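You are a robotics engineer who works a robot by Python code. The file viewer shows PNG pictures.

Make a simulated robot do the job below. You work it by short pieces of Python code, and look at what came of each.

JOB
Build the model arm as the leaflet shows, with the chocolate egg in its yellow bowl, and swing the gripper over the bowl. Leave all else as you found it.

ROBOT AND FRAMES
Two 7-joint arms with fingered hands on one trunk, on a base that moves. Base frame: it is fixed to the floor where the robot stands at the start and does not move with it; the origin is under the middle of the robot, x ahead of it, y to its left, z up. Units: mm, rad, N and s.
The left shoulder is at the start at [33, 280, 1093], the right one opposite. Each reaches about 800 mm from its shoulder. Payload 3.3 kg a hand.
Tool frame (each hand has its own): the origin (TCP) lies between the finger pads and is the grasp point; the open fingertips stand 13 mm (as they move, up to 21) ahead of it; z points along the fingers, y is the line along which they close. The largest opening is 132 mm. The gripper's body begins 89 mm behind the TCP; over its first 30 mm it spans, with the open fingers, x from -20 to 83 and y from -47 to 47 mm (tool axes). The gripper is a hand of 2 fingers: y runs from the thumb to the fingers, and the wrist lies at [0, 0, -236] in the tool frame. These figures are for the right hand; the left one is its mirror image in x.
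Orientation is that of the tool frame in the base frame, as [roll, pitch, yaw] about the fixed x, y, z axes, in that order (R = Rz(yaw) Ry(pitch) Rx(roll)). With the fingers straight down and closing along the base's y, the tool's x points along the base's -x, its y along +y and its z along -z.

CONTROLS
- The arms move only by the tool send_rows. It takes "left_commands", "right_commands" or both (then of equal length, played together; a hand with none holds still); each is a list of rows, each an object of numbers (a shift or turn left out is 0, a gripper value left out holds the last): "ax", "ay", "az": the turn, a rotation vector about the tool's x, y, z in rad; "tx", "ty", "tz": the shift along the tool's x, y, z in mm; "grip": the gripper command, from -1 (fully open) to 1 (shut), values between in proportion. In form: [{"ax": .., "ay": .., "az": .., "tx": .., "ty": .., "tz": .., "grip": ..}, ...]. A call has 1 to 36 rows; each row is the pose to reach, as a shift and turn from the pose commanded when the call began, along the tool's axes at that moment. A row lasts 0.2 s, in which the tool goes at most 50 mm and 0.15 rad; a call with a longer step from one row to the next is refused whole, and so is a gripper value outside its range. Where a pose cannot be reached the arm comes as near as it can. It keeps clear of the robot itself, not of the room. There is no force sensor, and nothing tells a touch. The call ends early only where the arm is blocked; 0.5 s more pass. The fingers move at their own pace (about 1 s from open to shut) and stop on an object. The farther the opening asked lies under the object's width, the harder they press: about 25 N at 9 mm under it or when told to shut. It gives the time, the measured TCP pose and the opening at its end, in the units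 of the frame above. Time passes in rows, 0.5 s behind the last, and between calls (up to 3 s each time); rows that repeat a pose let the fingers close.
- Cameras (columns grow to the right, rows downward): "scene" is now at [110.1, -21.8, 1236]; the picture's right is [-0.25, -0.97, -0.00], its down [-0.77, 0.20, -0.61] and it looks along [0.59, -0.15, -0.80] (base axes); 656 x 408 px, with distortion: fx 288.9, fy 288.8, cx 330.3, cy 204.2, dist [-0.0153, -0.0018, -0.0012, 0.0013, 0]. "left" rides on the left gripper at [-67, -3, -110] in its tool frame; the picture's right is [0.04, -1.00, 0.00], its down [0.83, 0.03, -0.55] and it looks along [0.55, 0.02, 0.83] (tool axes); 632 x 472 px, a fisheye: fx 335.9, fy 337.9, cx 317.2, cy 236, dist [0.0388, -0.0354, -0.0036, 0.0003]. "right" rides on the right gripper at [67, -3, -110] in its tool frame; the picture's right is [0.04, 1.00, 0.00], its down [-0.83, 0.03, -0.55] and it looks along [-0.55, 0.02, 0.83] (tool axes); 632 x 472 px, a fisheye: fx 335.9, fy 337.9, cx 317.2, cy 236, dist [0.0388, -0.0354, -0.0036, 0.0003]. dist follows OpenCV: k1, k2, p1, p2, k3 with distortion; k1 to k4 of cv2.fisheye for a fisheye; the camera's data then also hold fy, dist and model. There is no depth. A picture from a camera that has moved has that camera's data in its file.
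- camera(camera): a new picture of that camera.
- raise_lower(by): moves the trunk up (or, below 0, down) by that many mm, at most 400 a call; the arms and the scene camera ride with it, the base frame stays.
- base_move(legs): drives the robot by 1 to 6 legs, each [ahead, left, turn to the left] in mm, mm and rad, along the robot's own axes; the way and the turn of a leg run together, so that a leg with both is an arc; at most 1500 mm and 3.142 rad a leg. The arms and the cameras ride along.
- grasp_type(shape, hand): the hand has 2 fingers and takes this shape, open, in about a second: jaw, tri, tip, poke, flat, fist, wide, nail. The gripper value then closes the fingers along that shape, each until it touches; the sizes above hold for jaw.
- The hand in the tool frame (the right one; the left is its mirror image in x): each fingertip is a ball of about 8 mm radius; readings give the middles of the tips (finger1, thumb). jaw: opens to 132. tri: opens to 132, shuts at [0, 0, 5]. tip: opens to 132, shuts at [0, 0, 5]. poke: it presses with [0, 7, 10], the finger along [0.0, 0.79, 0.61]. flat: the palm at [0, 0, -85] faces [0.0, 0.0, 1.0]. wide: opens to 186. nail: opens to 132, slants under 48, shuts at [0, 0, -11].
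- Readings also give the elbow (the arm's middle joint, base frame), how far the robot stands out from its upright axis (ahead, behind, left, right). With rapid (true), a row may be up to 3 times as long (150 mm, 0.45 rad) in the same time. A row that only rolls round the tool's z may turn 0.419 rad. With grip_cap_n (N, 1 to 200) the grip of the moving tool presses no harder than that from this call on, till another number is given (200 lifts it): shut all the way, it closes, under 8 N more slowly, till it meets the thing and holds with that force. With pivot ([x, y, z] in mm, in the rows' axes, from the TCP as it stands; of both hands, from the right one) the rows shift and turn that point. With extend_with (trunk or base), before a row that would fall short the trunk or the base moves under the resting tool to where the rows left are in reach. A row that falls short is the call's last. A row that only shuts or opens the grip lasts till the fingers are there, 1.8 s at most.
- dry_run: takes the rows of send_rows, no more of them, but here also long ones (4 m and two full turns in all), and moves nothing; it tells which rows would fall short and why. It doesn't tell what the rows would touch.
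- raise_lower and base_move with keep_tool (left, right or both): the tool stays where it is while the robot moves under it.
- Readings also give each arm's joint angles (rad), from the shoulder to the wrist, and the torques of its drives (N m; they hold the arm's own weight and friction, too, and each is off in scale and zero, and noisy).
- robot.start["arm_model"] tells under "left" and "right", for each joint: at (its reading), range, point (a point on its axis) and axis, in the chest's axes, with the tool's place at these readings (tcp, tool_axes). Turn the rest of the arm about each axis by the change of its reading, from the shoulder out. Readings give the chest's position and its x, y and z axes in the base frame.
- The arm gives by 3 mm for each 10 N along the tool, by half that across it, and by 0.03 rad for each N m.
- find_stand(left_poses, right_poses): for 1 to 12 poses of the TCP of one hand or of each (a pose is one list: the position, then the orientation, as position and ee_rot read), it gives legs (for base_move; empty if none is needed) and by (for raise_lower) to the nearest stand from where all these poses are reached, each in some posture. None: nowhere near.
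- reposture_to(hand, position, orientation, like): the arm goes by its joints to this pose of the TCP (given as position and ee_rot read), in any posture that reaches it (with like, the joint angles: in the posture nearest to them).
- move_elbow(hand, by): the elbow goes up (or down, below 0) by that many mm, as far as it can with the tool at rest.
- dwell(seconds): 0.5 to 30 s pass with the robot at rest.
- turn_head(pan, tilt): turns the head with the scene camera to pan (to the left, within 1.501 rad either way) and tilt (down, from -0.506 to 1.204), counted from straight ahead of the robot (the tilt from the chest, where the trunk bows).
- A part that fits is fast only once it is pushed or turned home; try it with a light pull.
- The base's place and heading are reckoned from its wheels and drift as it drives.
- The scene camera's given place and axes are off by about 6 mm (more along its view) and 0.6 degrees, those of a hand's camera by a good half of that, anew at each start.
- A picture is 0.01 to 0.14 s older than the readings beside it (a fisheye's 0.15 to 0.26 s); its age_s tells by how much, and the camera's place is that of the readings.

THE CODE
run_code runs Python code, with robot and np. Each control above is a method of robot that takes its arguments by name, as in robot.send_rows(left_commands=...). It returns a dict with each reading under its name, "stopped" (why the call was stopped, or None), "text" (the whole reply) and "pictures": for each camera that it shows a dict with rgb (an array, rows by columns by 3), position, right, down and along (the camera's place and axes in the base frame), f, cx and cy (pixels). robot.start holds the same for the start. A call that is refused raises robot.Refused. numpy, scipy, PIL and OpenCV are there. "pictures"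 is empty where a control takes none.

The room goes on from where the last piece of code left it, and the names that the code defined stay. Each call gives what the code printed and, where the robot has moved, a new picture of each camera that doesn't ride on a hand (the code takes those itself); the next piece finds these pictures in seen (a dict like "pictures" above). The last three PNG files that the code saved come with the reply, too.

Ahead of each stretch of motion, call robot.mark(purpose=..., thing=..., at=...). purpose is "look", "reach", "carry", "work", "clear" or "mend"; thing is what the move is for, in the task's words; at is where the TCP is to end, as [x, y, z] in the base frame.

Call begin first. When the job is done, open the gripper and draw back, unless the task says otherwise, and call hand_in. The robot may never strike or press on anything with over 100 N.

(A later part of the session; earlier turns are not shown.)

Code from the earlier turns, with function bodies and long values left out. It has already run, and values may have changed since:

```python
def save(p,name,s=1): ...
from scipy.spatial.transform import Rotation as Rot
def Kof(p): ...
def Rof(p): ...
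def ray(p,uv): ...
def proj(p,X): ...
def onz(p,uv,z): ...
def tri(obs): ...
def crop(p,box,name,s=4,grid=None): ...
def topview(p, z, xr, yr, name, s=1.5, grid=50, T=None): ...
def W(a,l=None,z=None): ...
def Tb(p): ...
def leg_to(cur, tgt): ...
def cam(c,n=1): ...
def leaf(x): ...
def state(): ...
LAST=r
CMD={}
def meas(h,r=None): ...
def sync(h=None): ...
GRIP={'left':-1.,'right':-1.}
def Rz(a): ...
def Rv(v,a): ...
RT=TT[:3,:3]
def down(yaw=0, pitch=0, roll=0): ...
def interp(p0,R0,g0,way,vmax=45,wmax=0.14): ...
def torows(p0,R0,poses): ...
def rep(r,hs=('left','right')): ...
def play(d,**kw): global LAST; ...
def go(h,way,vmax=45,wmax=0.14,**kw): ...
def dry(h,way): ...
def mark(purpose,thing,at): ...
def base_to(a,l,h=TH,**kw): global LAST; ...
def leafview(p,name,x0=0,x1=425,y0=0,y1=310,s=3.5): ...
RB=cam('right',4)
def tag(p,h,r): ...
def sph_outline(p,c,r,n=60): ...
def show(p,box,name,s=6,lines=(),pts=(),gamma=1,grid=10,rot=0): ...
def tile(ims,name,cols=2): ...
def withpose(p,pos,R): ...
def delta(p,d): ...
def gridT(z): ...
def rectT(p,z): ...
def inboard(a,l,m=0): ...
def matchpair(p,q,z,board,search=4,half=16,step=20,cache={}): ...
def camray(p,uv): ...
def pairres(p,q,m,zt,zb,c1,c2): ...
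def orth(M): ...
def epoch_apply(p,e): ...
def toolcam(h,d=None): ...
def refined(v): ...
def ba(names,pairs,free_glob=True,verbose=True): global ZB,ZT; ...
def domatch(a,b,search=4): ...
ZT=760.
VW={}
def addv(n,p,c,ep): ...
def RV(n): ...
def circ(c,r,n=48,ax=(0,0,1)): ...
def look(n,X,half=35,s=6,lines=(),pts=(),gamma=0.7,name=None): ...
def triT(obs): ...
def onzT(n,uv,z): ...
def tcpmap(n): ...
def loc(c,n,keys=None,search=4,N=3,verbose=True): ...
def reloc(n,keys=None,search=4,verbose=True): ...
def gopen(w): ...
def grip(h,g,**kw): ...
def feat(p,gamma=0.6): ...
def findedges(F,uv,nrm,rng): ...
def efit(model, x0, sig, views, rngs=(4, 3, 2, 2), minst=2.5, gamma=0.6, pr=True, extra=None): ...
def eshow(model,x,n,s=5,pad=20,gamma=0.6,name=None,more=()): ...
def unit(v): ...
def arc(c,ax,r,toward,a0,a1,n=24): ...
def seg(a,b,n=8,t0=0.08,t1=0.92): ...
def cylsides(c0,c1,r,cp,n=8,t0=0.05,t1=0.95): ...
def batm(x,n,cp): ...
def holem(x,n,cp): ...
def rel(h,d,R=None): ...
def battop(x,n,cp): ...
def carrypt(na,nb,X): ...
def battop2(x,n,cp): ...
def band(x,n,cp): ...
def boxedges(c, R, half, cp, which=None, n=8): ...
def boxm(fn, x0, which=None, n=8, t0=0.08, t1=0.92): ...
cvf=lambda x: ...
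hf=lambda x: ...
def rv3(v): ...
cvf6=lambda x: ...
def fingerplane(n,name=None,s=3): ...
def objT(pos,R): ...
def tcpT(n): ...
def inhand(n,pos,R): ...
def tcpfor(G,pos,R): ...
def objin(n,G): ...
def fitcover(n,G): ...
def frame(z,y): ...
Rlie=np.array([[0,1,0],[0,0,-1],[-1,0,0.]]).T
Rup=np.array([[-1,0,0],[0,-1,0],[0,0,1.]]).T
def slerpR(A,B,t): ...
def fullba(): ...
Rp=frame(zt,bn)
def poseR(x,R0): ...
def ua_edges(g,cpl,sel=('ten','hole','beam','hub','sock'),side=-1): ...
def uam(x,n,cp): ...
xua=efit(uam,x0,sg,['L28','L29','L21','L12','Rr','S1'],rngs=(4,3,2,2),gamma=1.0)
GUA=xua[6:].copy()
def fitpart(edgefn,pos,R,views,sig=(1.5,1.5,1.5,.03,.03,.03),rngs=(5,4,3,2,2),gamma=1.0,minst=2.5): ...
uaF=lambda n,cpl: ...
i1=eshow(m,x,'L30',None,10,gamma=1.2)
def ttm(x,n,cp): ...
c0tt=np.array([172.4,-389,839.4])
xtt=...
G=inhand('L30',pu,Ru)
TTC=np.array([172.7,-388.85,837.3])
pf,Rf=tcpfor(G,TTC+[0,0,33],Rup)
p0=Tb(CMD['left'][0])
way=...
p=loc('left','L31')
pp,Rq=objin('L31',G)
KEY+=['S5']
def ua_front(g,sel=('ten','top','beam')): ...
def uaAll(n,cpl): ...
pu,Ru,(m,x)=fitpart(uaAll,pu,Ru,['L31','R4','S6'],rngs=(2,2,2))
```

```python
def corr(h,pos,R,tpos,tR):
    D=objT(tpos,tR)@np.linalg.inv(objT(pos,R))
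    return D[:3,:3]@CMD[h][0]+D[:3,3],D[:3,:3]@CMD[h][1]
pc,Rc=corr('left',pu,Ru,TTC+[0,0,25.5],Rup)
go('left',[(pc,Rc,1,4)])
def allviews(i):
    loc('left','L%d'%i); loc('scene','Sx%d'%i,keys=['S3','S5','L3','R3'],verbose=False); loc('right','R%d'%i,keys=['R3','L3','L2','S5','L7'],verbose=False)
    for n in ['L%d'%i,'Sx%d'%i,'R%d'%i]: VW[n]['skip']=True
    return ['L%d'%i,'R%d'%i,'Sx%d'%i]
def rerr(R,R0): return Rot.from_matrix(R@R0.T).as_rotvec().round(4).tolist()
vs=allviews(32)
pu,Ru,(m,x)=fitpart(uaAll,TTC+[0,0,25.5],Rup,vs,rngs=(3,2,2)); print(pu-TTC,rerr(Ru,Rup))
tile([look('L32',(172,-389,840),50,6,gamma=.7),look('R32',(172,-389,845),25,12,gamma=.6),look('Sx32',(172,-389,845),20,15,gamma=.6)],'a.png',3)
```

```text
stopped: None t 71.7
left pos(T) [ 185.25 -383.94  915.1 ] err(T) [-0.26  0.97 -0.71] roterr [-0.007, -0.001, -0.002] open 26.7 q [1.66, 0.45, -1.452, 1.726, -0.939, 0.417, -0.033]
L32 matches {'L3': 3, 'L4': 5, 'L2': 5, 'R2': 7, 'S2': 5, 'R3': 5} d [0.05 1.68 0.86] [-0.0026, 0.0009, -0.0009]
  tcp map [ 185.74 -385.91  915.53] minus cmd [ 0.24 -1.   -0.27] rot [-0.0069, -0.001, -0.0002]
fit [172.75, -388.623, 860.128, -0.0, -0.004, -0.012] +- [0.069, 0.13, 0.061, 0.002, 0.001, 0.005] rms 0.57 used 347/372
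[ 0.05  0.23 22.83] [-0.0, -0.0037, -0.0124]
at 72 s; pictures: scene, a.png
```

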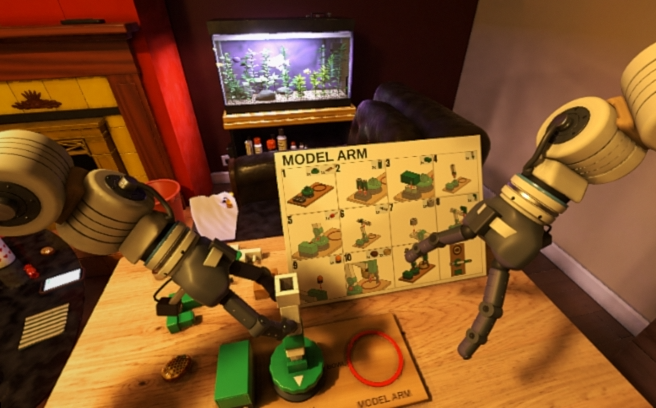

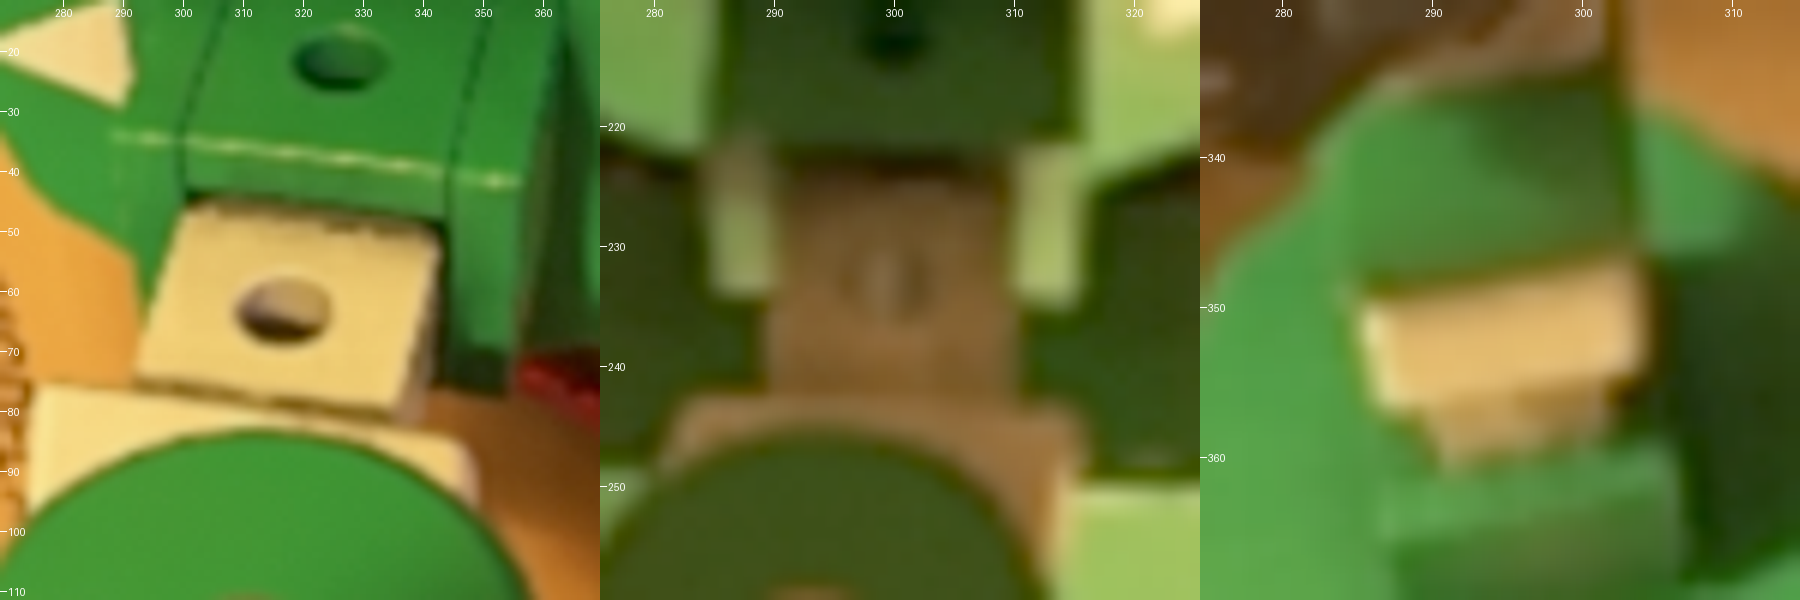

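```python
mark('work','upper arm',CMD['left'][0]-[0,0,23])
go('left',[rel('left',[0,0,-6])+(1,2),rel('left',[0,0,-22.5])+(1,4)]); print(LAST['left_joint torques'])
vs=allviews(33)
def uaUp(n,cpl):
    if n[0]=='L': return ua_edges(GUA,cpl,('beam','hub','sock'))
    if n[0]=='R': return ua_edges(GUA,cpl,('beam','hub','sock'),side=1)
    return ua_front(GUA,('top','beam'))
pp,Rq=objin('L33',G)
pu,Ru,(m,x)=fitpart(uaUp,pp,Rq,vs,rngs=(3,2,2)); print(pu-TTC,rerr(Ru,Rup))
tile([look(vs[0],(172,-389,840),50,6,gamma=.7),look(vs[1],(172,-389,845),25,12,gamma=.6),look(vs[2],(172,-389,845),20,15,gamma=.6)],'a.png',3)
```

```text
stopped: None t 73.9
left pos(T) [ 186.6  -383.44  894.5 ] err(T) [1.1  1.47 1.19] roterr [-0.001, 0.002, 0.003] open 26.7 q [1.621, 0.447, -1.473, 1.719, -0.923, 0.387, -0.063]
[11.92, -1.67, 5.14, 0.06, 0.43, 0.61, 0.15]
L33 matches {'Rr': 3, 'R2': 3, 'R3': 3} d [0.65 1.26 1.29] [-0.0024, 0.0015, -0.0003]
  tcp map [ 186.53 -385.31  894.81] minus cmd [ 1.03 -0.4   1.51] rot [-0.0043, 0.0015, 0.0028]
fit [173.459, -387.267, 839.651, 0.006, -0.01, -0.03] +- [0.108, 0.19, 0.072, 0.003, 0.001, 0.005] rms 0.53 used 266/284
[0.76 1.58 2.35] [0.0091, -0.0046, -0.0338]
at 74 s; pictures: scene, a.png
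```

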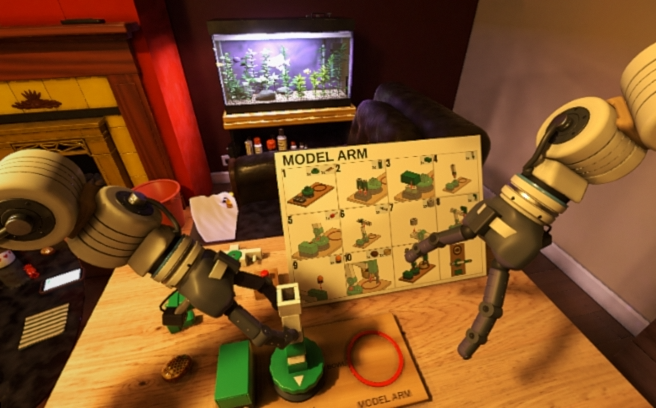

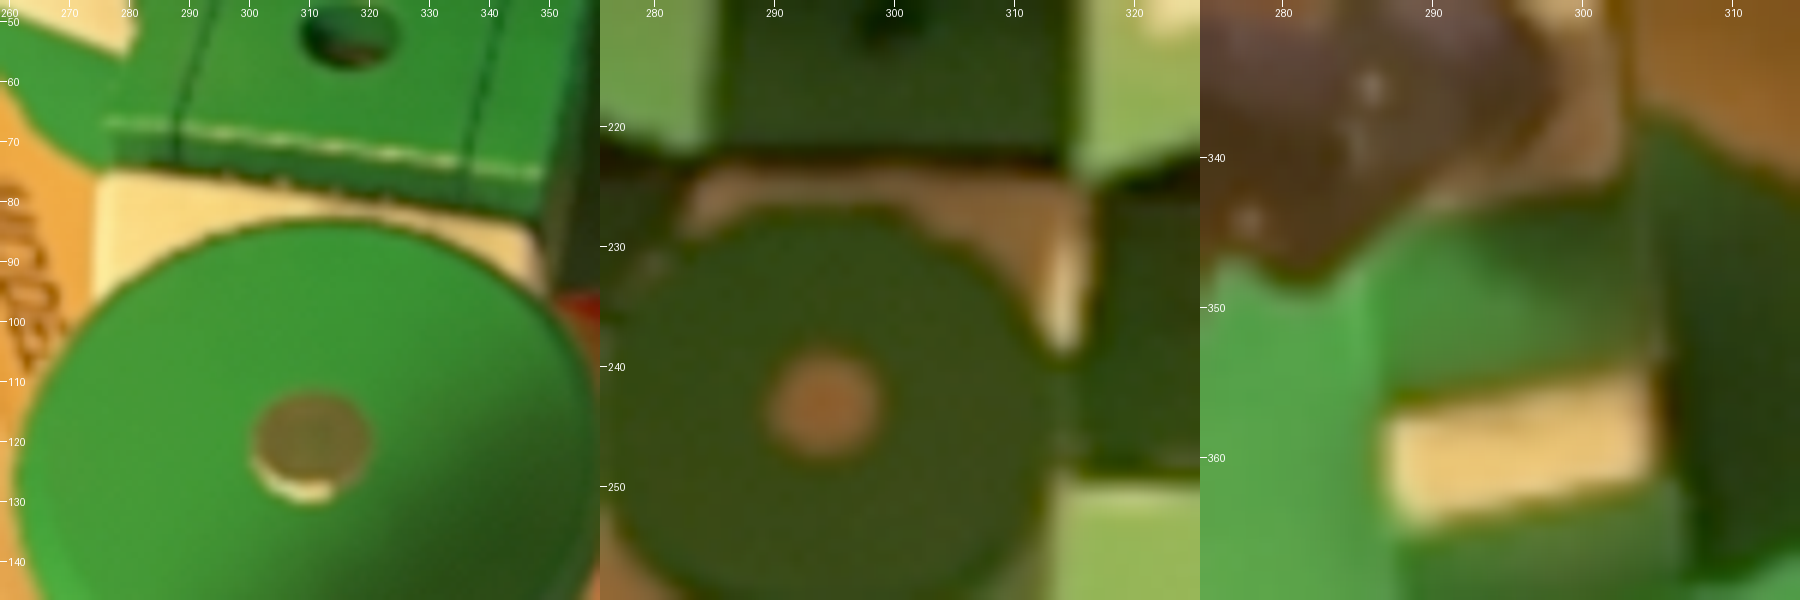

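```python
go('left',[rel('left',[-0.4,-2.2,-6.5])+(1,2)]); print(LAST['left_joint torques'])
vs=allviews(34)
pp,Rq=objin(vs[0],G)
pu,Ru,(m,x)=fitpart(uaUp,TTC+[0,0,1],Rup,vs,rngs=(4,3,2,2)); print(pu-TTC,rerr(Ru,Rup))
ims=[look(vs[0],(172,-389,840),50,5,gamma=.7),look(vs[1],(172,-389,845),25,10,gamma=.6),look(vs[2],(172,-389,845),20,12.5,gamma=.6)]
go('left',[rel('left',[0,2.4,10])+(1,3)]); print(LAST['left_joint torques'])
vs=allviews(35)
pu,Ru,(m,x)=fitpart(uaUp,TTC+[0,0,1],Rup,vs,rngs=(4,3,2,2)); print(pu-TTC,rerr(Ru,Rup))
ims+=[look(vs[0],(172,-389,840),50,5,gamma=.7),look(vs[1],(172,-389,845),25,10,gamma=.6),look(vs[2],(172,-389,845),20,12.5,gamma=.6)]
tile(ims,'a.png',3)
```

```text
stopped: None t 75.0
left pos(T) [ 186.16 -384.88  893.8 ] err(T) [1.06 2.23 6.99] roterr [-0.009, -0.004, 0.005] open 26.9 q [1.613, 0.449, -1.473, 1.719, -0.916, 0.382, -0.07]
[7.68, -2.94, 0.61, 0.46, -1.42, -0.08, 0.07]
L34 matches {'L3': 6, 'L4': 12, 'Rr': 4, 'L2': 22, 'R2': 17, 'S2': 20, 'L7': 14, 'R3': 20} d [-0.47  1.36  0.28] [-0.0001, 0.003, -0.0008]
  tcp map [ 185.91 -385.74  893.78] minus cmd [0.81 1.37 6.98] rot [-0.0085, -0.0054, 0.0051]
fit [173.033, -387.784, 839.409, 0.01, -0.001, 0.004] +- [0.119, 0.199, 0.074, 0.003, 0.002, 0.006] rms 0.57 used 271/284
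[0.33 1.07 2.11] [0.0102, -0.0012, 0.0044]
stopped: None t 76.1
left pos(T) [ 186.36 -384.    895.2 ] err(T) [ 1.26  0.71 -1.61] roterr [0.002, 0.003, 0.002] open 27.0 q [1.623, 0.449, -1.47, 1.723, -0.93, 0.387, -0.058]
[14.57, -0.3, 8.97, 0.24, 1.74, 0.99, 0.16]
L35 matches {'L3': 6, 'L4': 12, 'Rr': 4, 'L2': 22, 'R2': 18, 'S2': 20, 'L7': 14, 'R3': 19} d [0.35 1.33 0.71] [-0.0016, 0.0034, 0.0012]
  tcp map [ 186.01 -385.32  894.97] minus cmd [ 0.91 -0.61 -1.84] rot [0.0011, 0.0012, 0.0042]
fit [173.284, -387.916, 839.428, 0.005, -0.002, -0.012] +- [0.122, 0.202, 0.081, 0.003, 0.002, 0.006] rms 0.62 used 277/284
[0.58 0.93 2.13] [0.005, -0.0016, -0.0117]
at 76 s; pictures: scene, a.png
```

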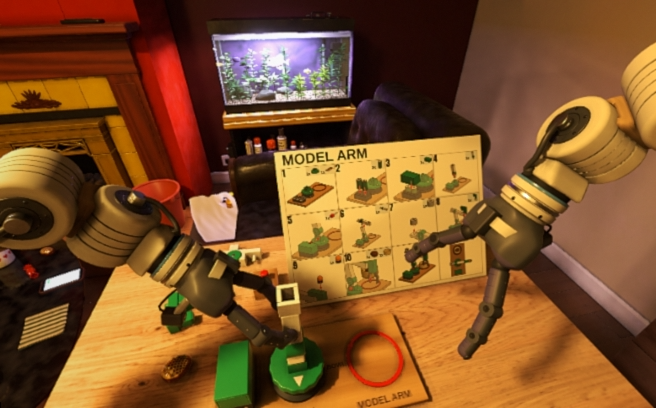

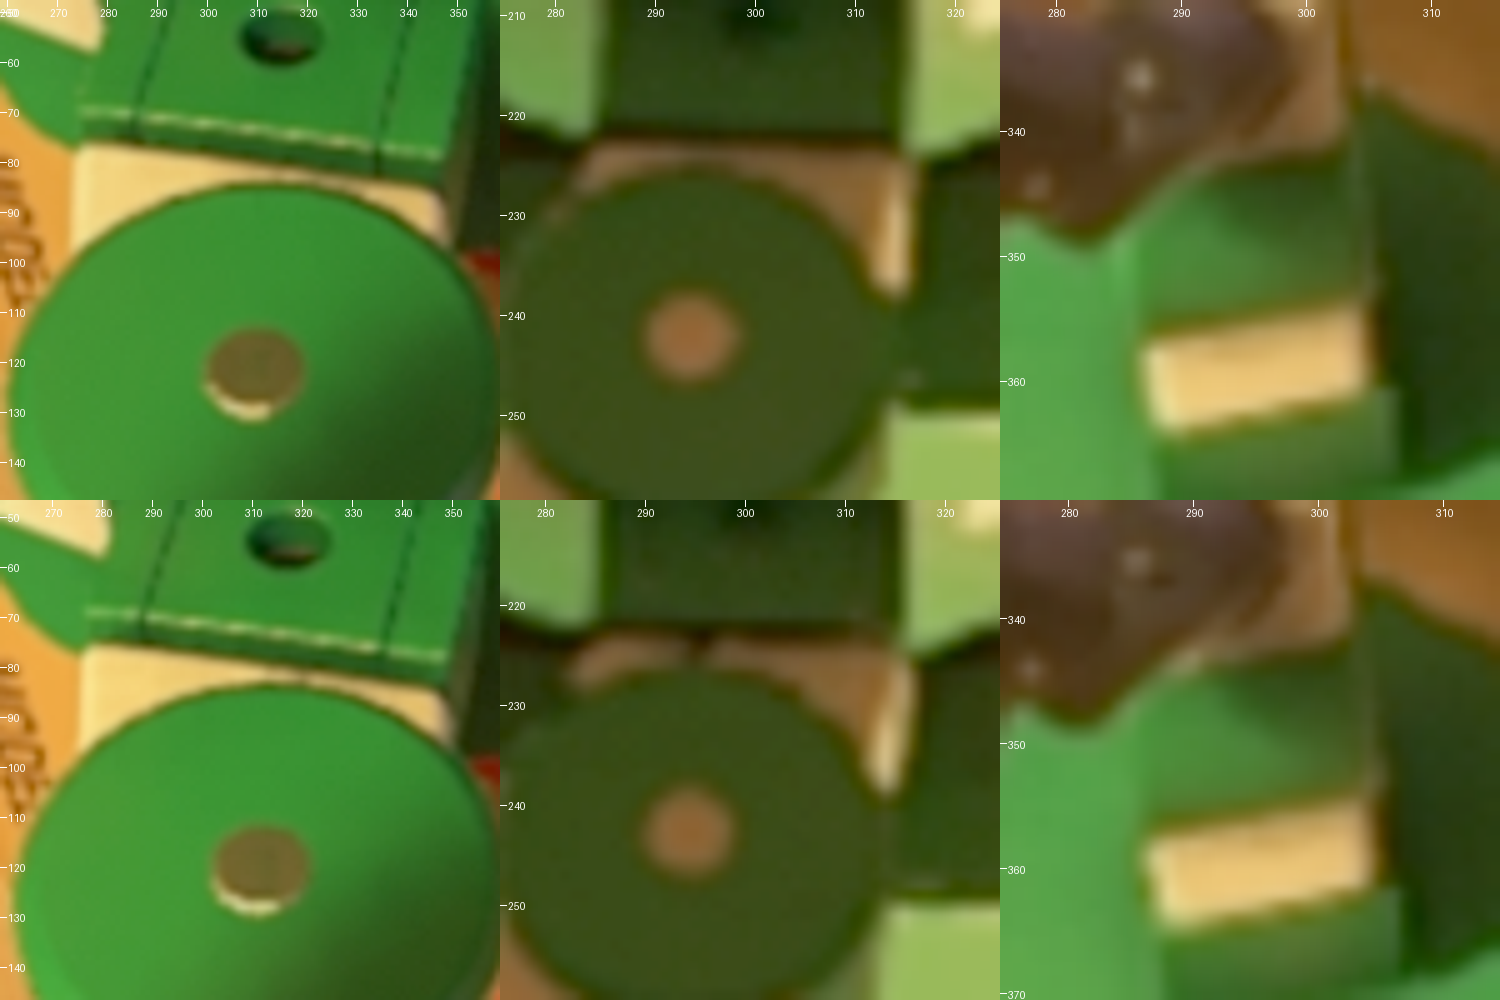

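```python
tile([look(n,(362,-335,795),h,560/2/h,gamma=.8) for n,h in [('L21',40),('RB',75),('S',25),('S1',25),('S5',25),('R2',30)]],'a.png',3)
leafview(RB,'b.png',5,110,100,195,9)
```

```text
at 76 s; pictures: a.png, b.png
```

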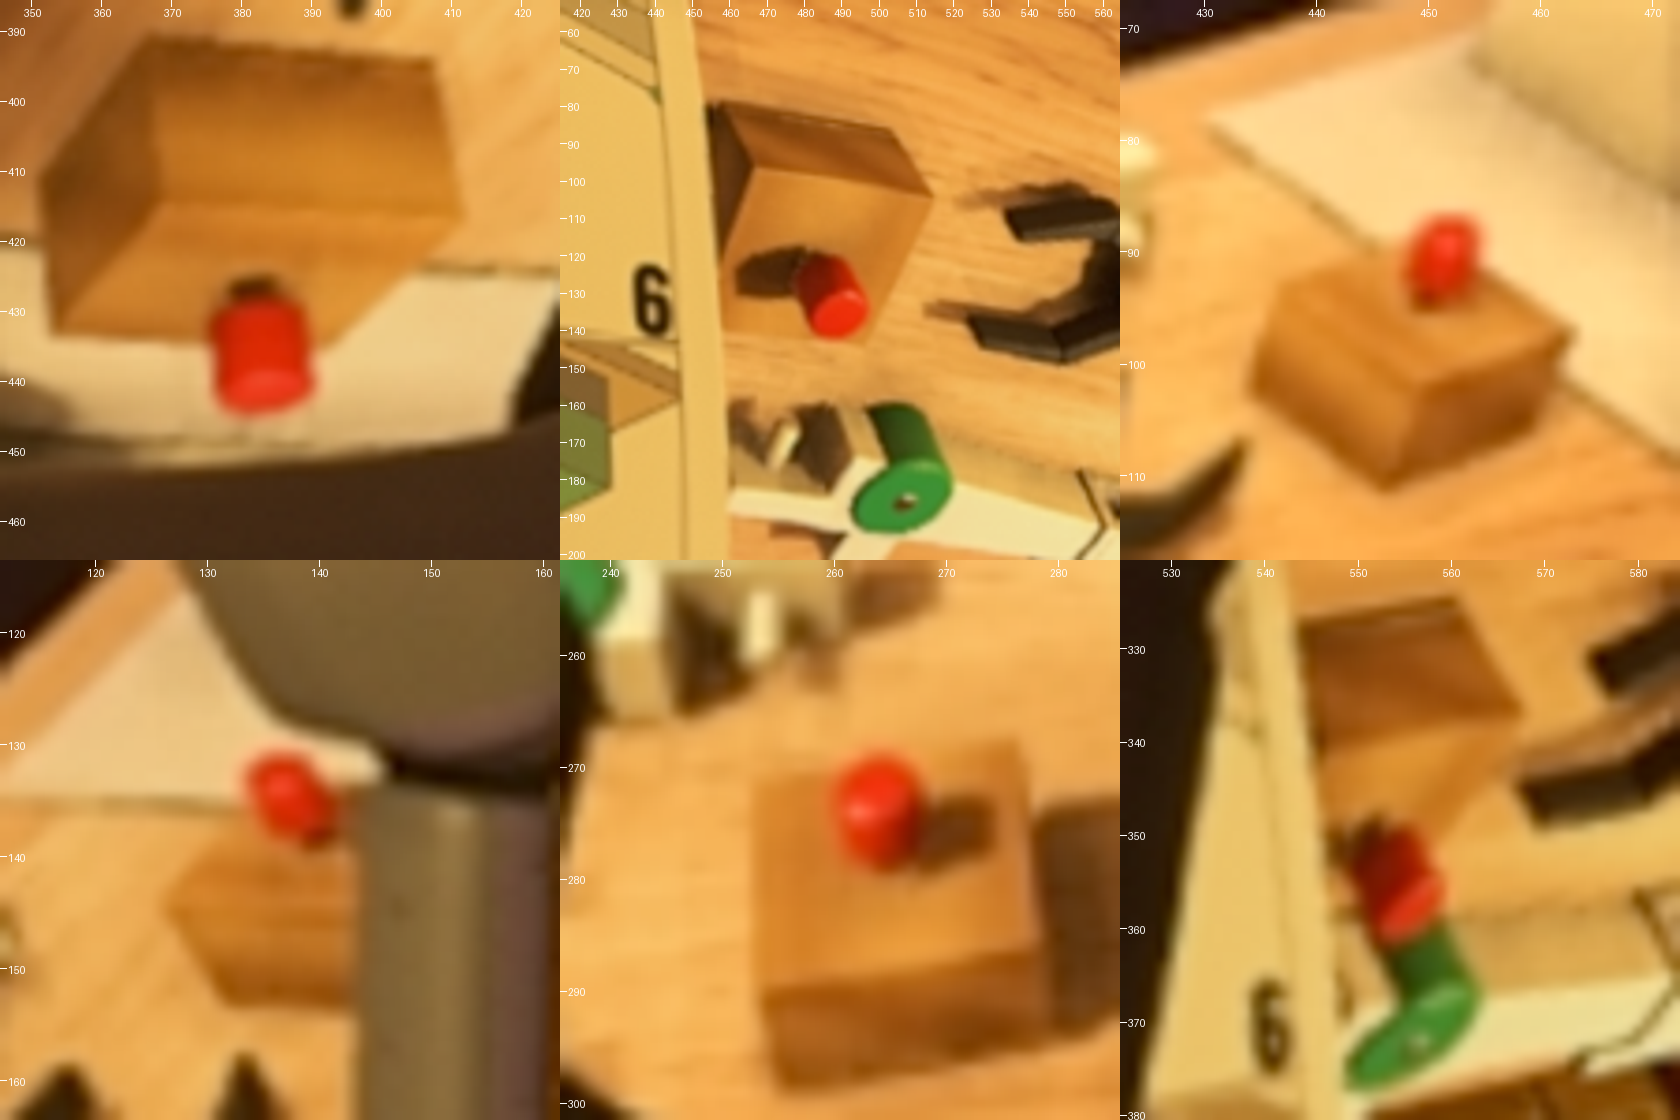

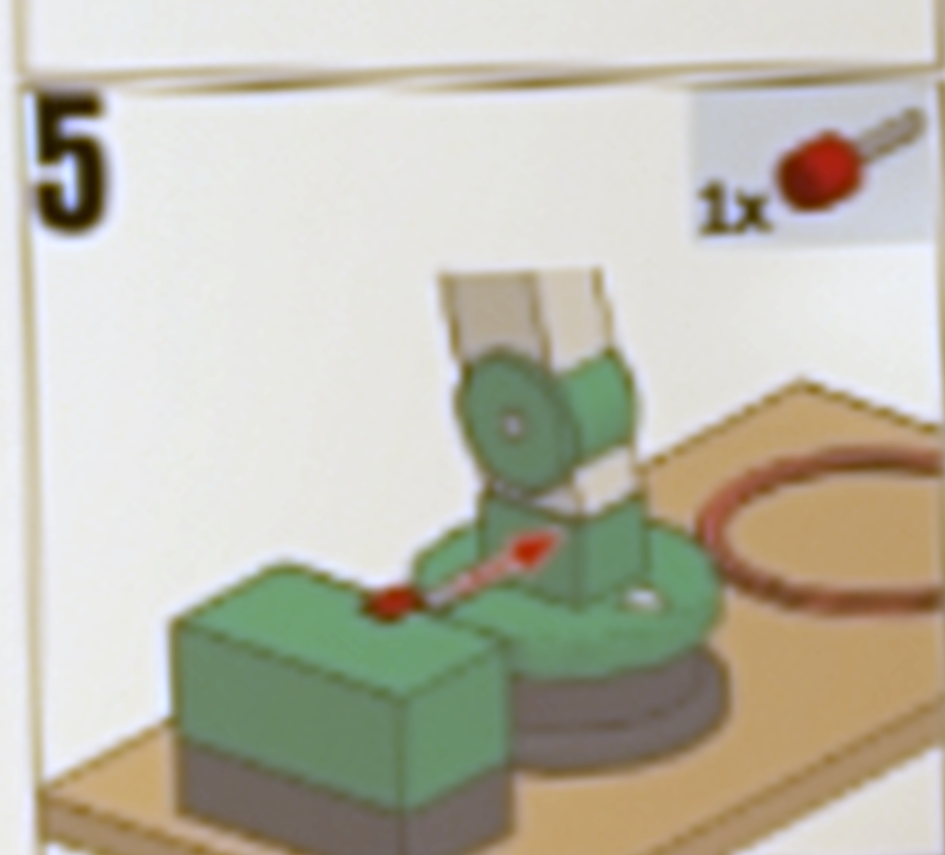

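```python
pt,e=triT([('L21',(383.3,441.5)),('RB',(489,135.5)),('S5',(264,272)),('S1',(136.5,133)),('S',(452,89))]);print(pt,e)
for nm,ob in [('fl',[('L21',(368.5,414.5)),('RB',(514.5,104)),('S5',(253.5,290)),('S',(449.5,101.5))]),('fr',[('L21',(352.5,433)),('RB',(466,96)),('S5',(278,286)),('S',(463,97.5))])]: print(nm,triT(ob))
def headm(x,n,cp):
    b=np.array([x[0],x[1],x[2]]);t=np.array([x[0],x[1],x[3]]);r=x[4]
    return [arc(t,[0,0,1],r-.3,cp-t,100,260,14),arc(b,[0,0,1],r-.3,cp-b,-70,70,12)]+cylsides(b,t,r,cp,6,0.1,0.9)
xp=efit(headm,[pt[0],pt[1],pt[2]-16,pt[2],7],[2,2,3,3,1],['L21','RB','S5','R2'],rngs=(3,2,2))
bf=lambda x:[(np.array([x[0],x[1],(ZT+x[5])/2]),Rz(x[2]),np.array([x[3],x[4],x[5]-ZT])/2)]
x0=[pt[0],pt[1],0,50,44,790];bm=boxm(bf,x0)
xbl=efit(bm,x0,[3,3,.1,5,5,4],['L21','RB','S5','S'],rngs=(4,3,2,2))
tile([eshow(headm,xp,n,None,10) for n in ['L21','RB','S5']]+[eshow(bm,xbl,n,None,10) for n in ['L21','RB','S5']],'a.png',3)
```

```text
[ 361.14 -342.07  808.57] [1.4, 0.6, 0.5, 0.4, 0.8]
fl (array([ 335.87, -319.  ,  790.57]), [0.4, 0.6, 0.3, 0.3])
fr (array([ 337.25, -367.16,  789.4 ]), [1.0, 0.3, 0.3, 0.7])
fit [361.23, -342.309, 794.52, 810.609, 7.306] +- [0.179, 0.17, 0.367, 0.251, 0.143] rms 0.56 used 147/152
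fit [361.014, -342.258, 0.027, 49.679, 49.151, 790.842] +- [0.153, 0.144, 0.005, 0.287, 0.269, 0.183] rms 0.42 used 264/288
at 76 s; pictures: a.png
```

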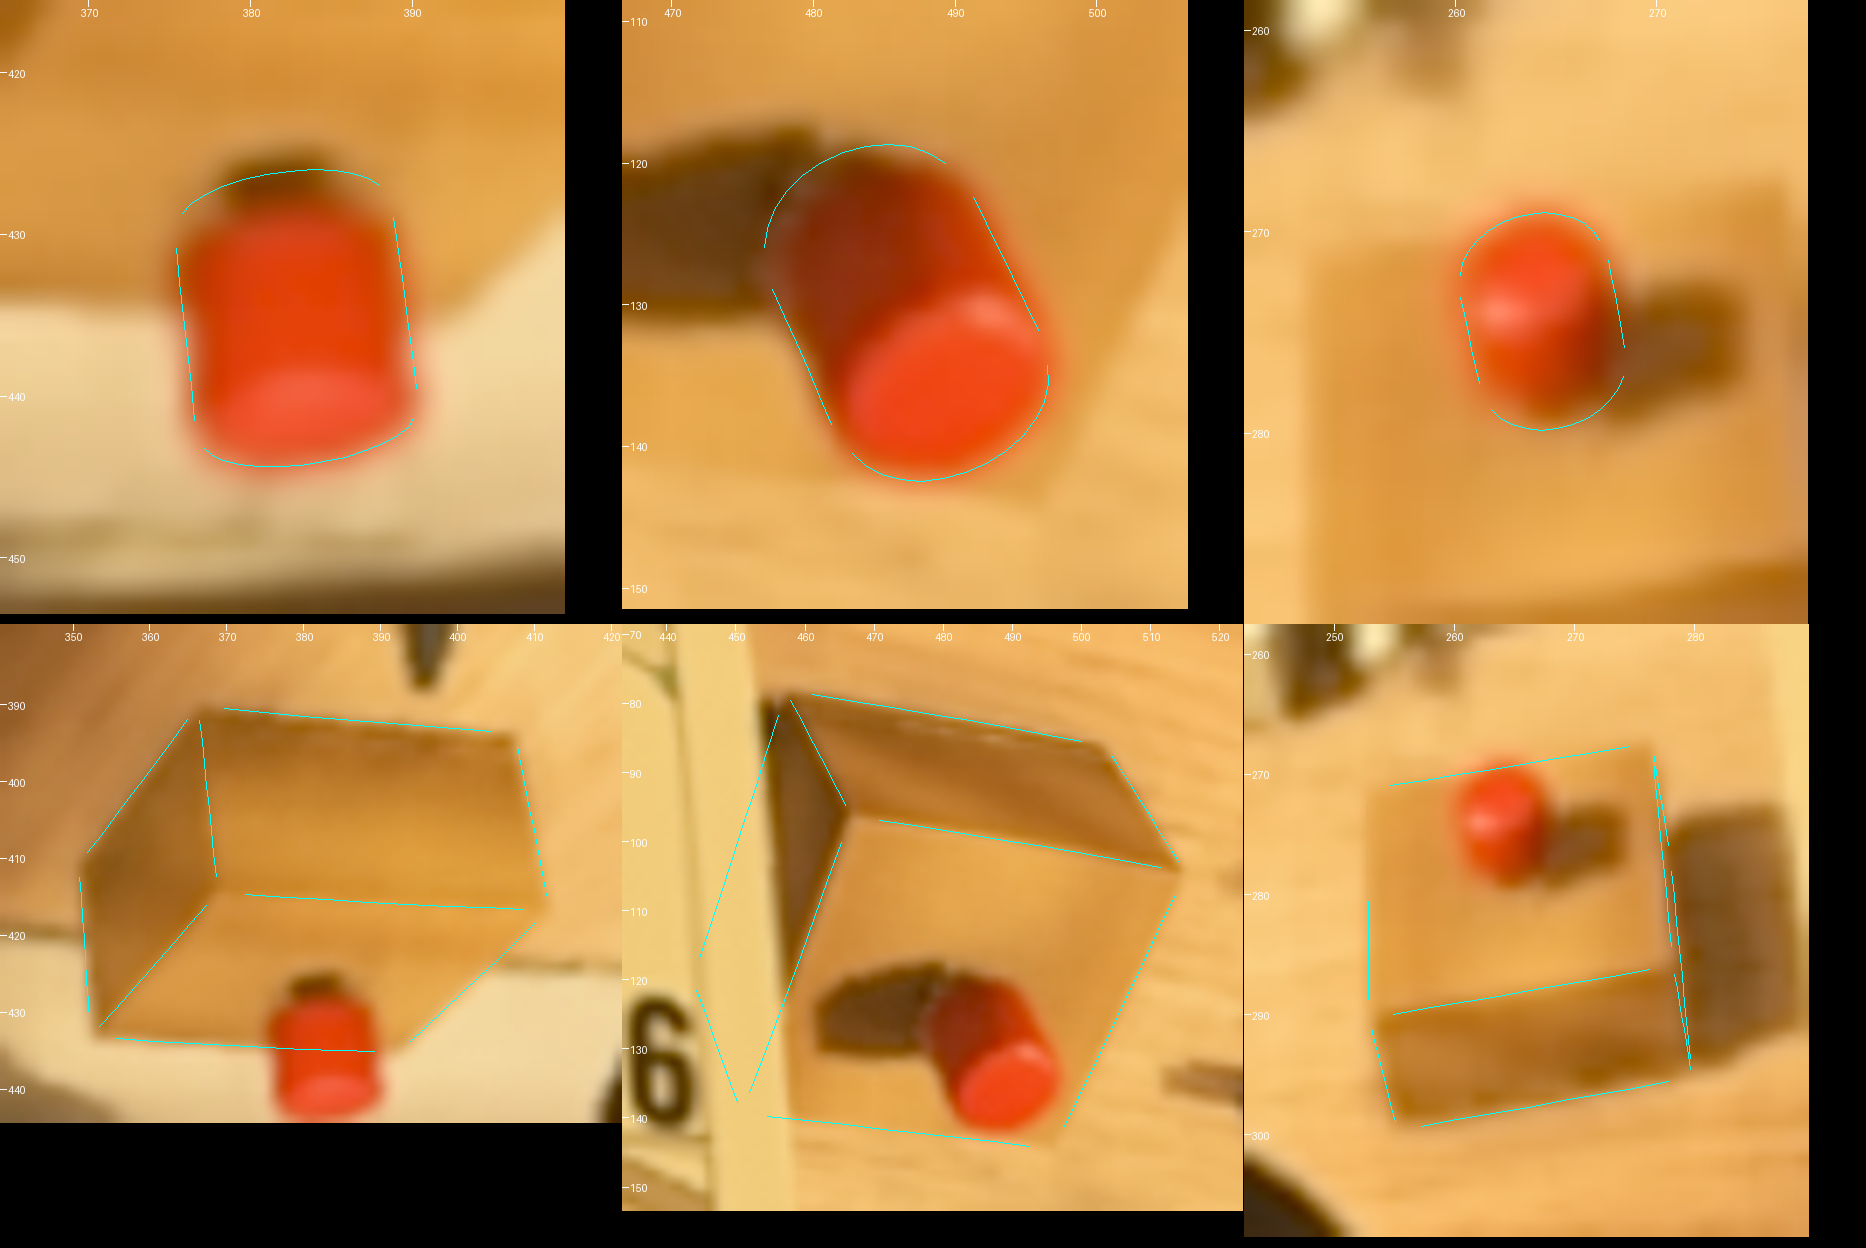

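```python
lib5=r'''
def handspheres(h,op):
    sx=-1 if h=='left' else 1; S=[]
    for k in(1,-1):
        yt=op/2+8; ch=[(yt,5,8),(yt+ (17 if op<90 else 6),-17,10),(min(46+op*0.24,66),-50,12),(31,-88,11)]
        for (y0,z0,r0),(y1,z1,r1) in zip(ch[:-1],ch[1:]):
            for t in np.linspace(0,1,5): S.append((0,k*(y0+(y1-y0)*t),z0+(z1-z0)*t,r0+(r1-r0)*t,0))
    for y in(-25,0,25):
        for z in(-110,-130): S.append((0,y,z,23,1))
    for y in(-10,10): S.append((sx*75,y,-120,22,2)); S.append((sx*45,y,-135,16,2))
    for z in(-165,-200,-236): S.append((0,0,z,42,3))
    return np.array(S,float)
OBS={}
def obox(name,c,half,R=None): OBS[name]=(np.array(c,float),np.eye(3) if R is None else R,np.array(half,float))
def clear(h,poses,ignore=(),held=None,thr=15):
    res={}
    for i,(p,R,g) in enumerate(poses):
        S=handspheres(h,(1-g)*66 if held is None else held[0])
        if held is not None and len(held)>1: S=np.vstack([S,held[1]])
        X=Tb(p+S[:,:3]@R.T)
        for n,(c,Ro,hf_) in OBS.items():
            if n in ignore: continue
            q=np.abs((X-c)@Ro)-hf_; d=np.linalg.norm(np.maximum(q,0),axis=1)+np.minimum(q.max(1),0)-S[:,3]
            j=d.argmin()
            if n not in res or d[j]<res[n][0]: res[n]=(round(float(d[j]),1),i,['finger','palm','camera','wrist','held'][int(S[j,4])])
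    print('rows',len(poses),{n:v for n,v in res.items() if v[0]<thr})
def plan(h,way,vmax=45,wmax=0.14): return interp(*CMD[h],GRIP[h],way,vmax,wmax)
'''
exec(lib5); open('lib5.py','w').write(lib5)
obox('table',(256,-450,741.5),(256,450,20)); obox('board',(172.5,-418,768.7),(78,157,7.2))
obox('cover',(172.2,-299,803.5),(38,21.7,27.7)); obox('turntable',(172.7,-388.9,795),(40,40,19.5)); obox('socket',(172.7,-388.9,826),(16,14,12))
obox('upper',(185,-388.6,893),(16,14,56),Rv([0,1,0],0.23)); obox('hub',(178,-388.6,861),(19.5,14,19.5))
obox('block',(361,-342.3,776),(25,25,15)); obox('gripper',(345,-212,776),(55,70,15)); obox('forearm',(455,-240,776),(35,100,15))
obox('egg',(207,-188,783),(20,20,22)); obox('bowl',(102,-127,781),(41,41,20)); obox('lamp',(122,-38,776),(11,11,15)); obox('weight',(440,-110,772),(16,16,11))
obox('leaflet',(379,-601,894),(4,213,156),Rv([0,1,0],0.553)); obox('stand',(440,-601,830),(55,213,70))
hd=np.radians(-42);tp=np.radians(64)
hv=np.array([np.cos(hd),np.sin(hd),0]);hn=np.array([-np.sin(hd),np.cos(hd),0])
zp=hv*np.sin(tp)+[0,0,-np.cos(tp)];Rpin=frame(zp,hn)
PIN=np.array([361.2,-342.3,803.5]);gpin=PIN-3.5*zp-1.3*hn
zc=(RT.T@CMD['left'][1])[:,2];pc=Tb(CMD['left'][0]);Rc=CMD['left'][1]
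way=[(W(pc-zc*45),Rc,gopen(52),22),(W(215,-290,945),slerpR(Rc,Rpin,.2),gopen(48),35),(W(280,-262,905),slerpR(Rc,Rpin,.7),gopen(40)),(W(gpin-zp*50+[0,0,12]),Rpin,gopen(36),30),(W(gpin-zp*40),Rpin,gopen(36),20)]
GRIP0=GRIP['left'];GRIP['left']=gopen(52)
clear('left',plan('left',way+[(W(gpin),Rpin,gopen(32),10)]));GRIP['left']=GRIP0
Rins=frame([0,-np.cos(tp),-np.sin(tp)],[-1,0,0])
dry('left',way+[(W(gpin),Rpin),(W(gpin+[0,0,45]),Rpin),(W(270,-290,905),slerpR(Rpin,Rins,.5)),(W(173,-335,870),Rins),(W(173,-333,830),Rins),(W(173,-365,830),Rins)])
```

```text
rows 31 {'upper': (9.4, 0, 'finger'), 'block': (3.8, 30, 'finger')}
every row is in reach
left fingertips at the last pose, as now bent (base frame): [[525.0, -589.0, 825.0], [565.0, -580.0, 826.0]]
at 76 s; pictures: scene
```

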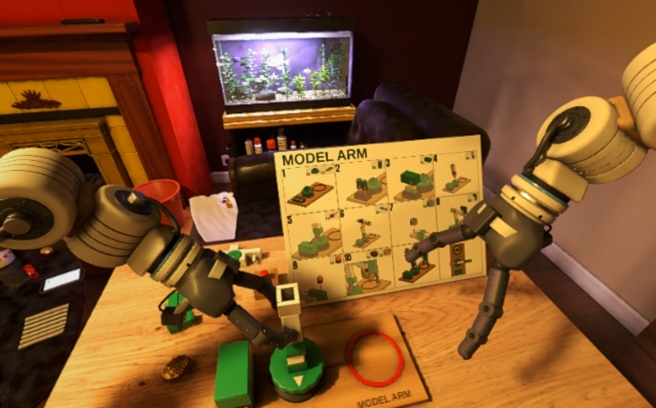

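```python
mark('clear','upper arm',W(pc-zc*45))
go('left',[rel('left',[0,0,-2])+(gopen(52),5),rel('left',[0,0,-2])+(gopen(52),5),rel('left',[0,0,-2])+(gopen(52),5)])
mark('reach','red pin',W(gpin))
go('left',way)
p=loc('left','L36'); save(p,'a.png',2)
xp=efit(headm,[361.2,-342.3,795,810.6,7.2],[2,2,3,3,1],['L36','L21','RB'],rngs=(4,3,2,2))
eshow(headm,xp,'L36',8,30,name='b.png');
```

```text
stopped: None t 77.1
left pos(T) [ 185.57 -382.99  896.2 ] err(T) [0.47 1.72 1.39] roterr [-0.001, 0.003, -0.001] open 52.7 q [1.621, 0.45, -1.468, 1.724, -0.929, 0.389, -0.059]
stopped: None t 83.0
left pos(T) [ 330.54 -315.67  822.5 ] err(T) [-0.74  1.44 -0.07] roterr [-0.001, -0.003, -0.005] open 37.6 q [1.73, 0.492, -2.372, 1.916, 0.307, -0.6, -3.023]
L36 matches {'L3': 4, 'Rr': 6, 'S3': 7, 'RB': 14, 'L12': 4, 'L21': 6, 'L28': 7, 'R3': 4} d [-1.2  -1.19 -0.46] [0.0014, 0.0009, 0.0006]
  tcp map [ 333.05 -317.09  823.11] minus cmd [1.77 0.01 0.54] rot [0.0008, -0.0028, -0.0027]
fit [361.193, -342.35, 797.205, 810.348, 7.778] +- [0.138, 0.12, 0.281, 0.223, 0.093] rms 0.51 used 114/114
at 83 s; pictures: scene, a.png, b.png
```

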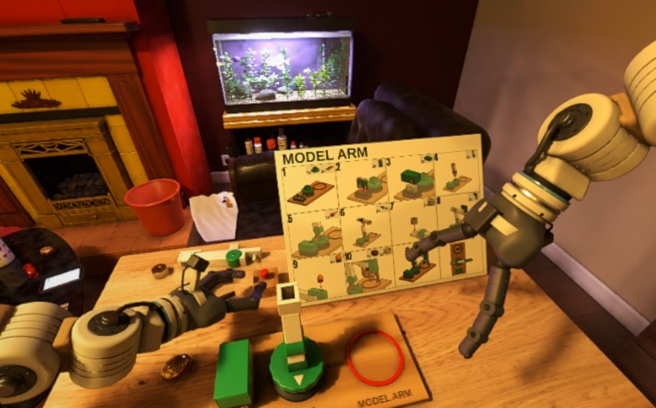

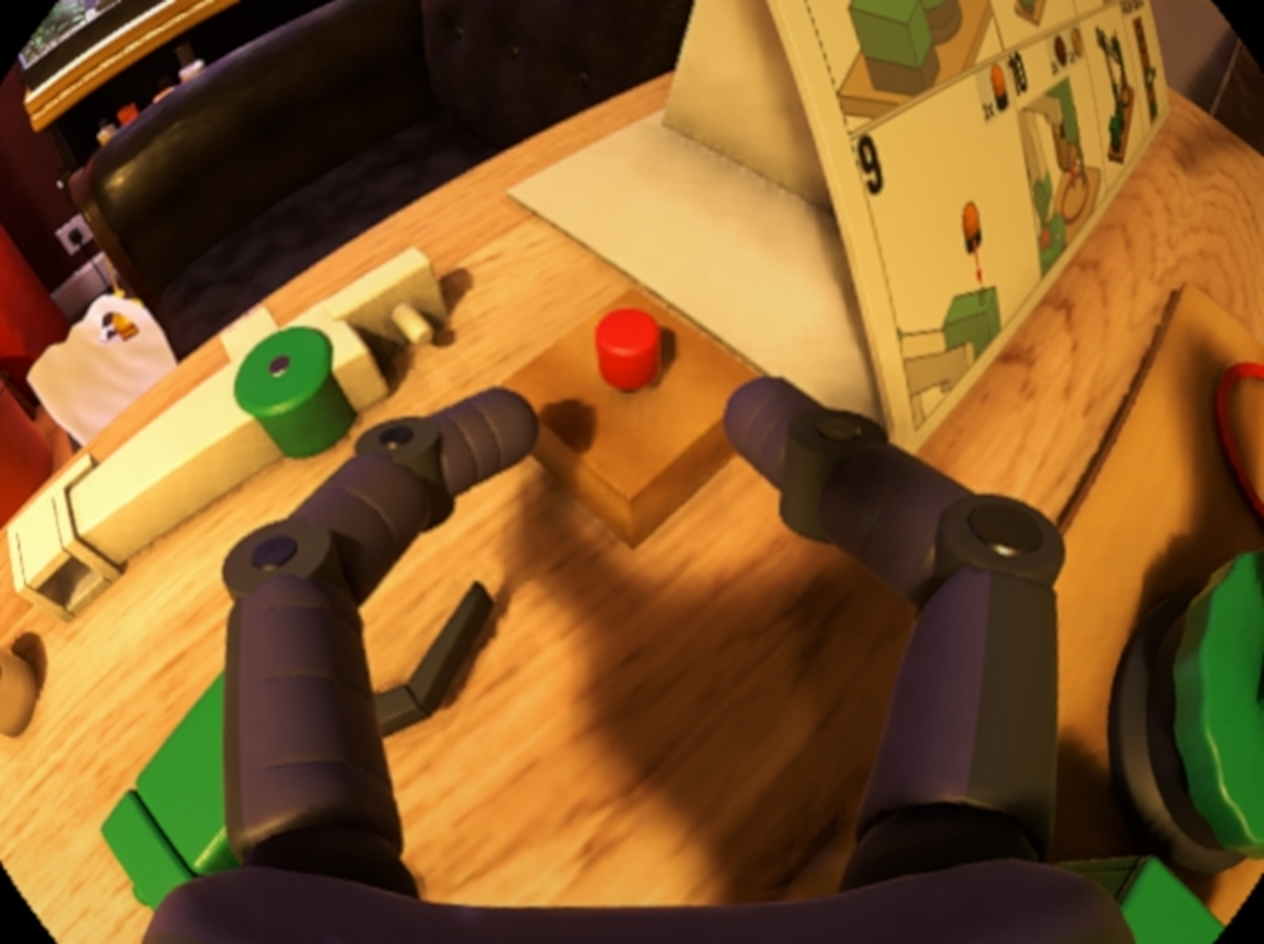

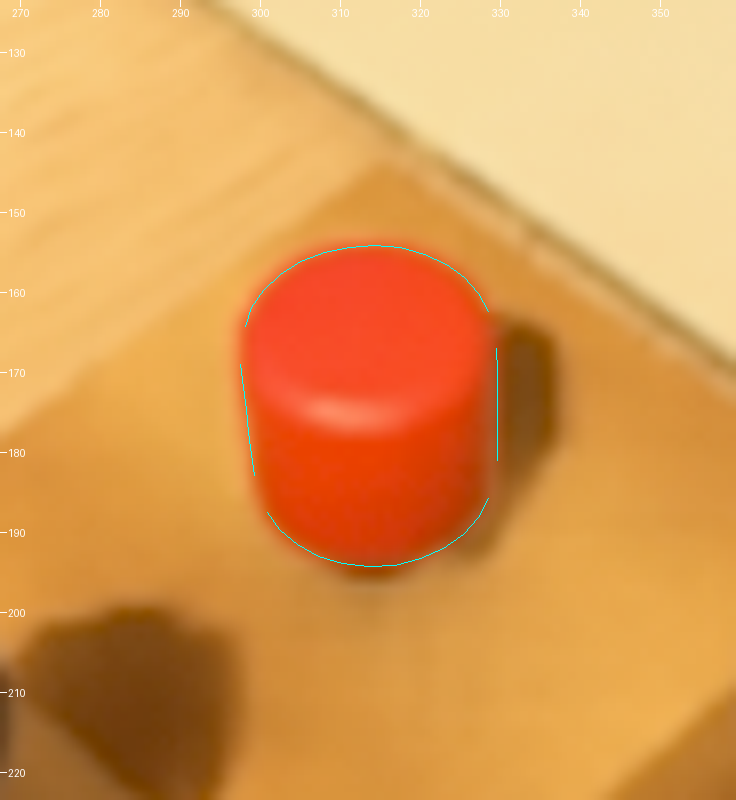

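```python
KEY+=['L36']
PIN=np.array([361.2,-342.35,804.3]);gpin=PIN-3.2*zp-0.8*hn-np.array([1.2,0.3,0.2])
dry('left',[(W(gpin),Rpin),(W(gpin+[0,0,45]),Rpin)])
go('left',[(W(gpin-zp*12),Rpin,gopen(34),16),(W(gpin),Rpin,gopen(33),8)])
p=loc('left','L37')
t,R=tcpmap('L37'); print('pin in tool',(W(PIN)-t)@R)
xp=efit(headm,[361.2,-342.3,797,810.4,7.8],[2,2,3,3,1],['L37','L36','L21','RB'],rngs=(4,3,2,2))
show(p,(230,140,400,280),'a.png',6,[proj(p,W(c)) for c in headm(xp,'',Tb(p['position']))],[proj(p,W(PIN))],0.7);
```

```text
every row is in reach
left fingertips at the last pose, as now bent (base frame): [[735.0, -497.0, 848.0], [708.0, -543.0, 848.0]]
stopped: None t 84.2
left pos(T) [ 359.  -340.2  802.4] err(T) [ 1.67  1.12 -3.1 ] roterr [-0.0, 0.0, -0.001] open 31.9 q [1.663, 0.387, -2.332, 1.735, 0.271, -0.548, -2.96]
L37 matches {'L3': 4, 'RB': 3, 'L28': 4, 'L36': 23} d [-0.01  0.08 -2.54] [0.002, -0.0023, 0.0006]
  tcp map [ 357.35 -340.68  806.31] minus cmd [0.02 0.64 0.8 ] rot [-0.0018, -0.0042, -0.0027]
pin in tool [0.08 1.34 4.46]
fit [361.116, -342.569, 797.346, 810.378, 7.775] +- [0.118, 0.1, 0.249, 0.208, 0.074] rms 0.48 used 149/152
at 84 s; pictures: scene, a.png
```

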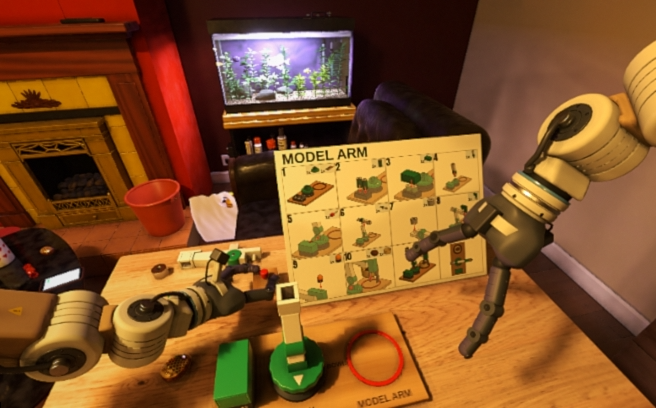

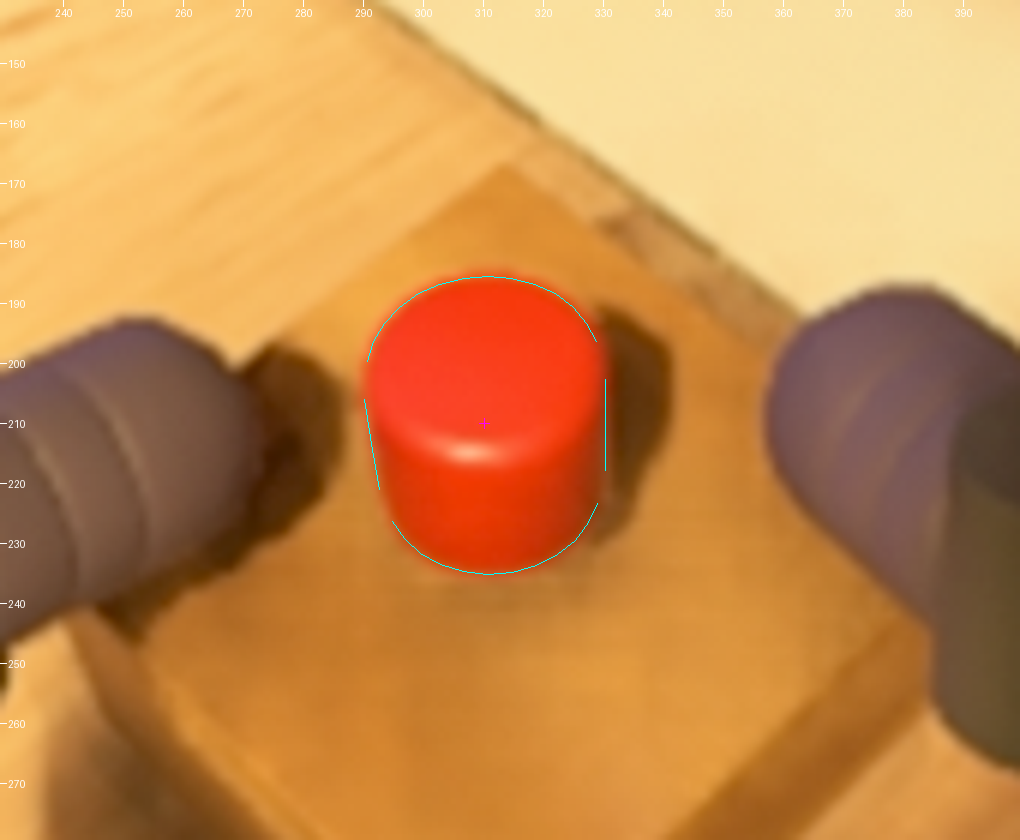

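```python
grip('left',1.0)
p=loc('left','L38')
def headm6(x,n,cp):
    ax=unit([x[3],x[4],1]);b=x[:3]-ax*6.5;t=x[:3]+ax*6.5;r=7.78
    return [arc(t,ax,r-.3,cp-t,115,245,14),arc(b,ax,r-.3,cp-b,-60,60,12)]
x38=efit(headm6,[361.1,-342.5,803.9,0,0],[1.5,1.5,.5,.05,.05],['L38'],rngs=(4,3,2,2))
i1=show(p,(230,140,400,280),None,4,[proj(p,W(c)) for c in headm6(x38,'',Tb(p['position']))],[proj(p,W(PIN))],0.7)
print(LAST['left_fingertips'])
i1.save('a.png')
```

```text
stopped: None t 85.6
left pos(T) [ 358.85 -339.96  802.5 ] err(T) [ 1.52  1.36 -3.  ] roterr [0.001, -0.0, -0.001] open 12.4 q [1.663, 0.389, -2.332, 1.737, 0.271, -0.548, -2.96]
L38 matches {'RB': 4, 'L28': 5, 'L36': 18} d [-0.21 -0.97 -0.32] [0.0013, -0.0026, -0.0001]
  tcp map [ 358.87 -341.53  805.1 ] minus cmd [ 1.54 -0.21 -0.4 ] rot [-0.0013, -0.0038, -0.0015]
fit [360.151, -341.868, 804.065, 0.032, -0.019] +- [0.269, 0.227, 0.436, 0.037, 0.036] rms 0.21 used 26/26
[[-0.6, 13.6, 4.4], [0.3, -12.6, 3.3]]
at 86 s; pictures: scene, a.png
```

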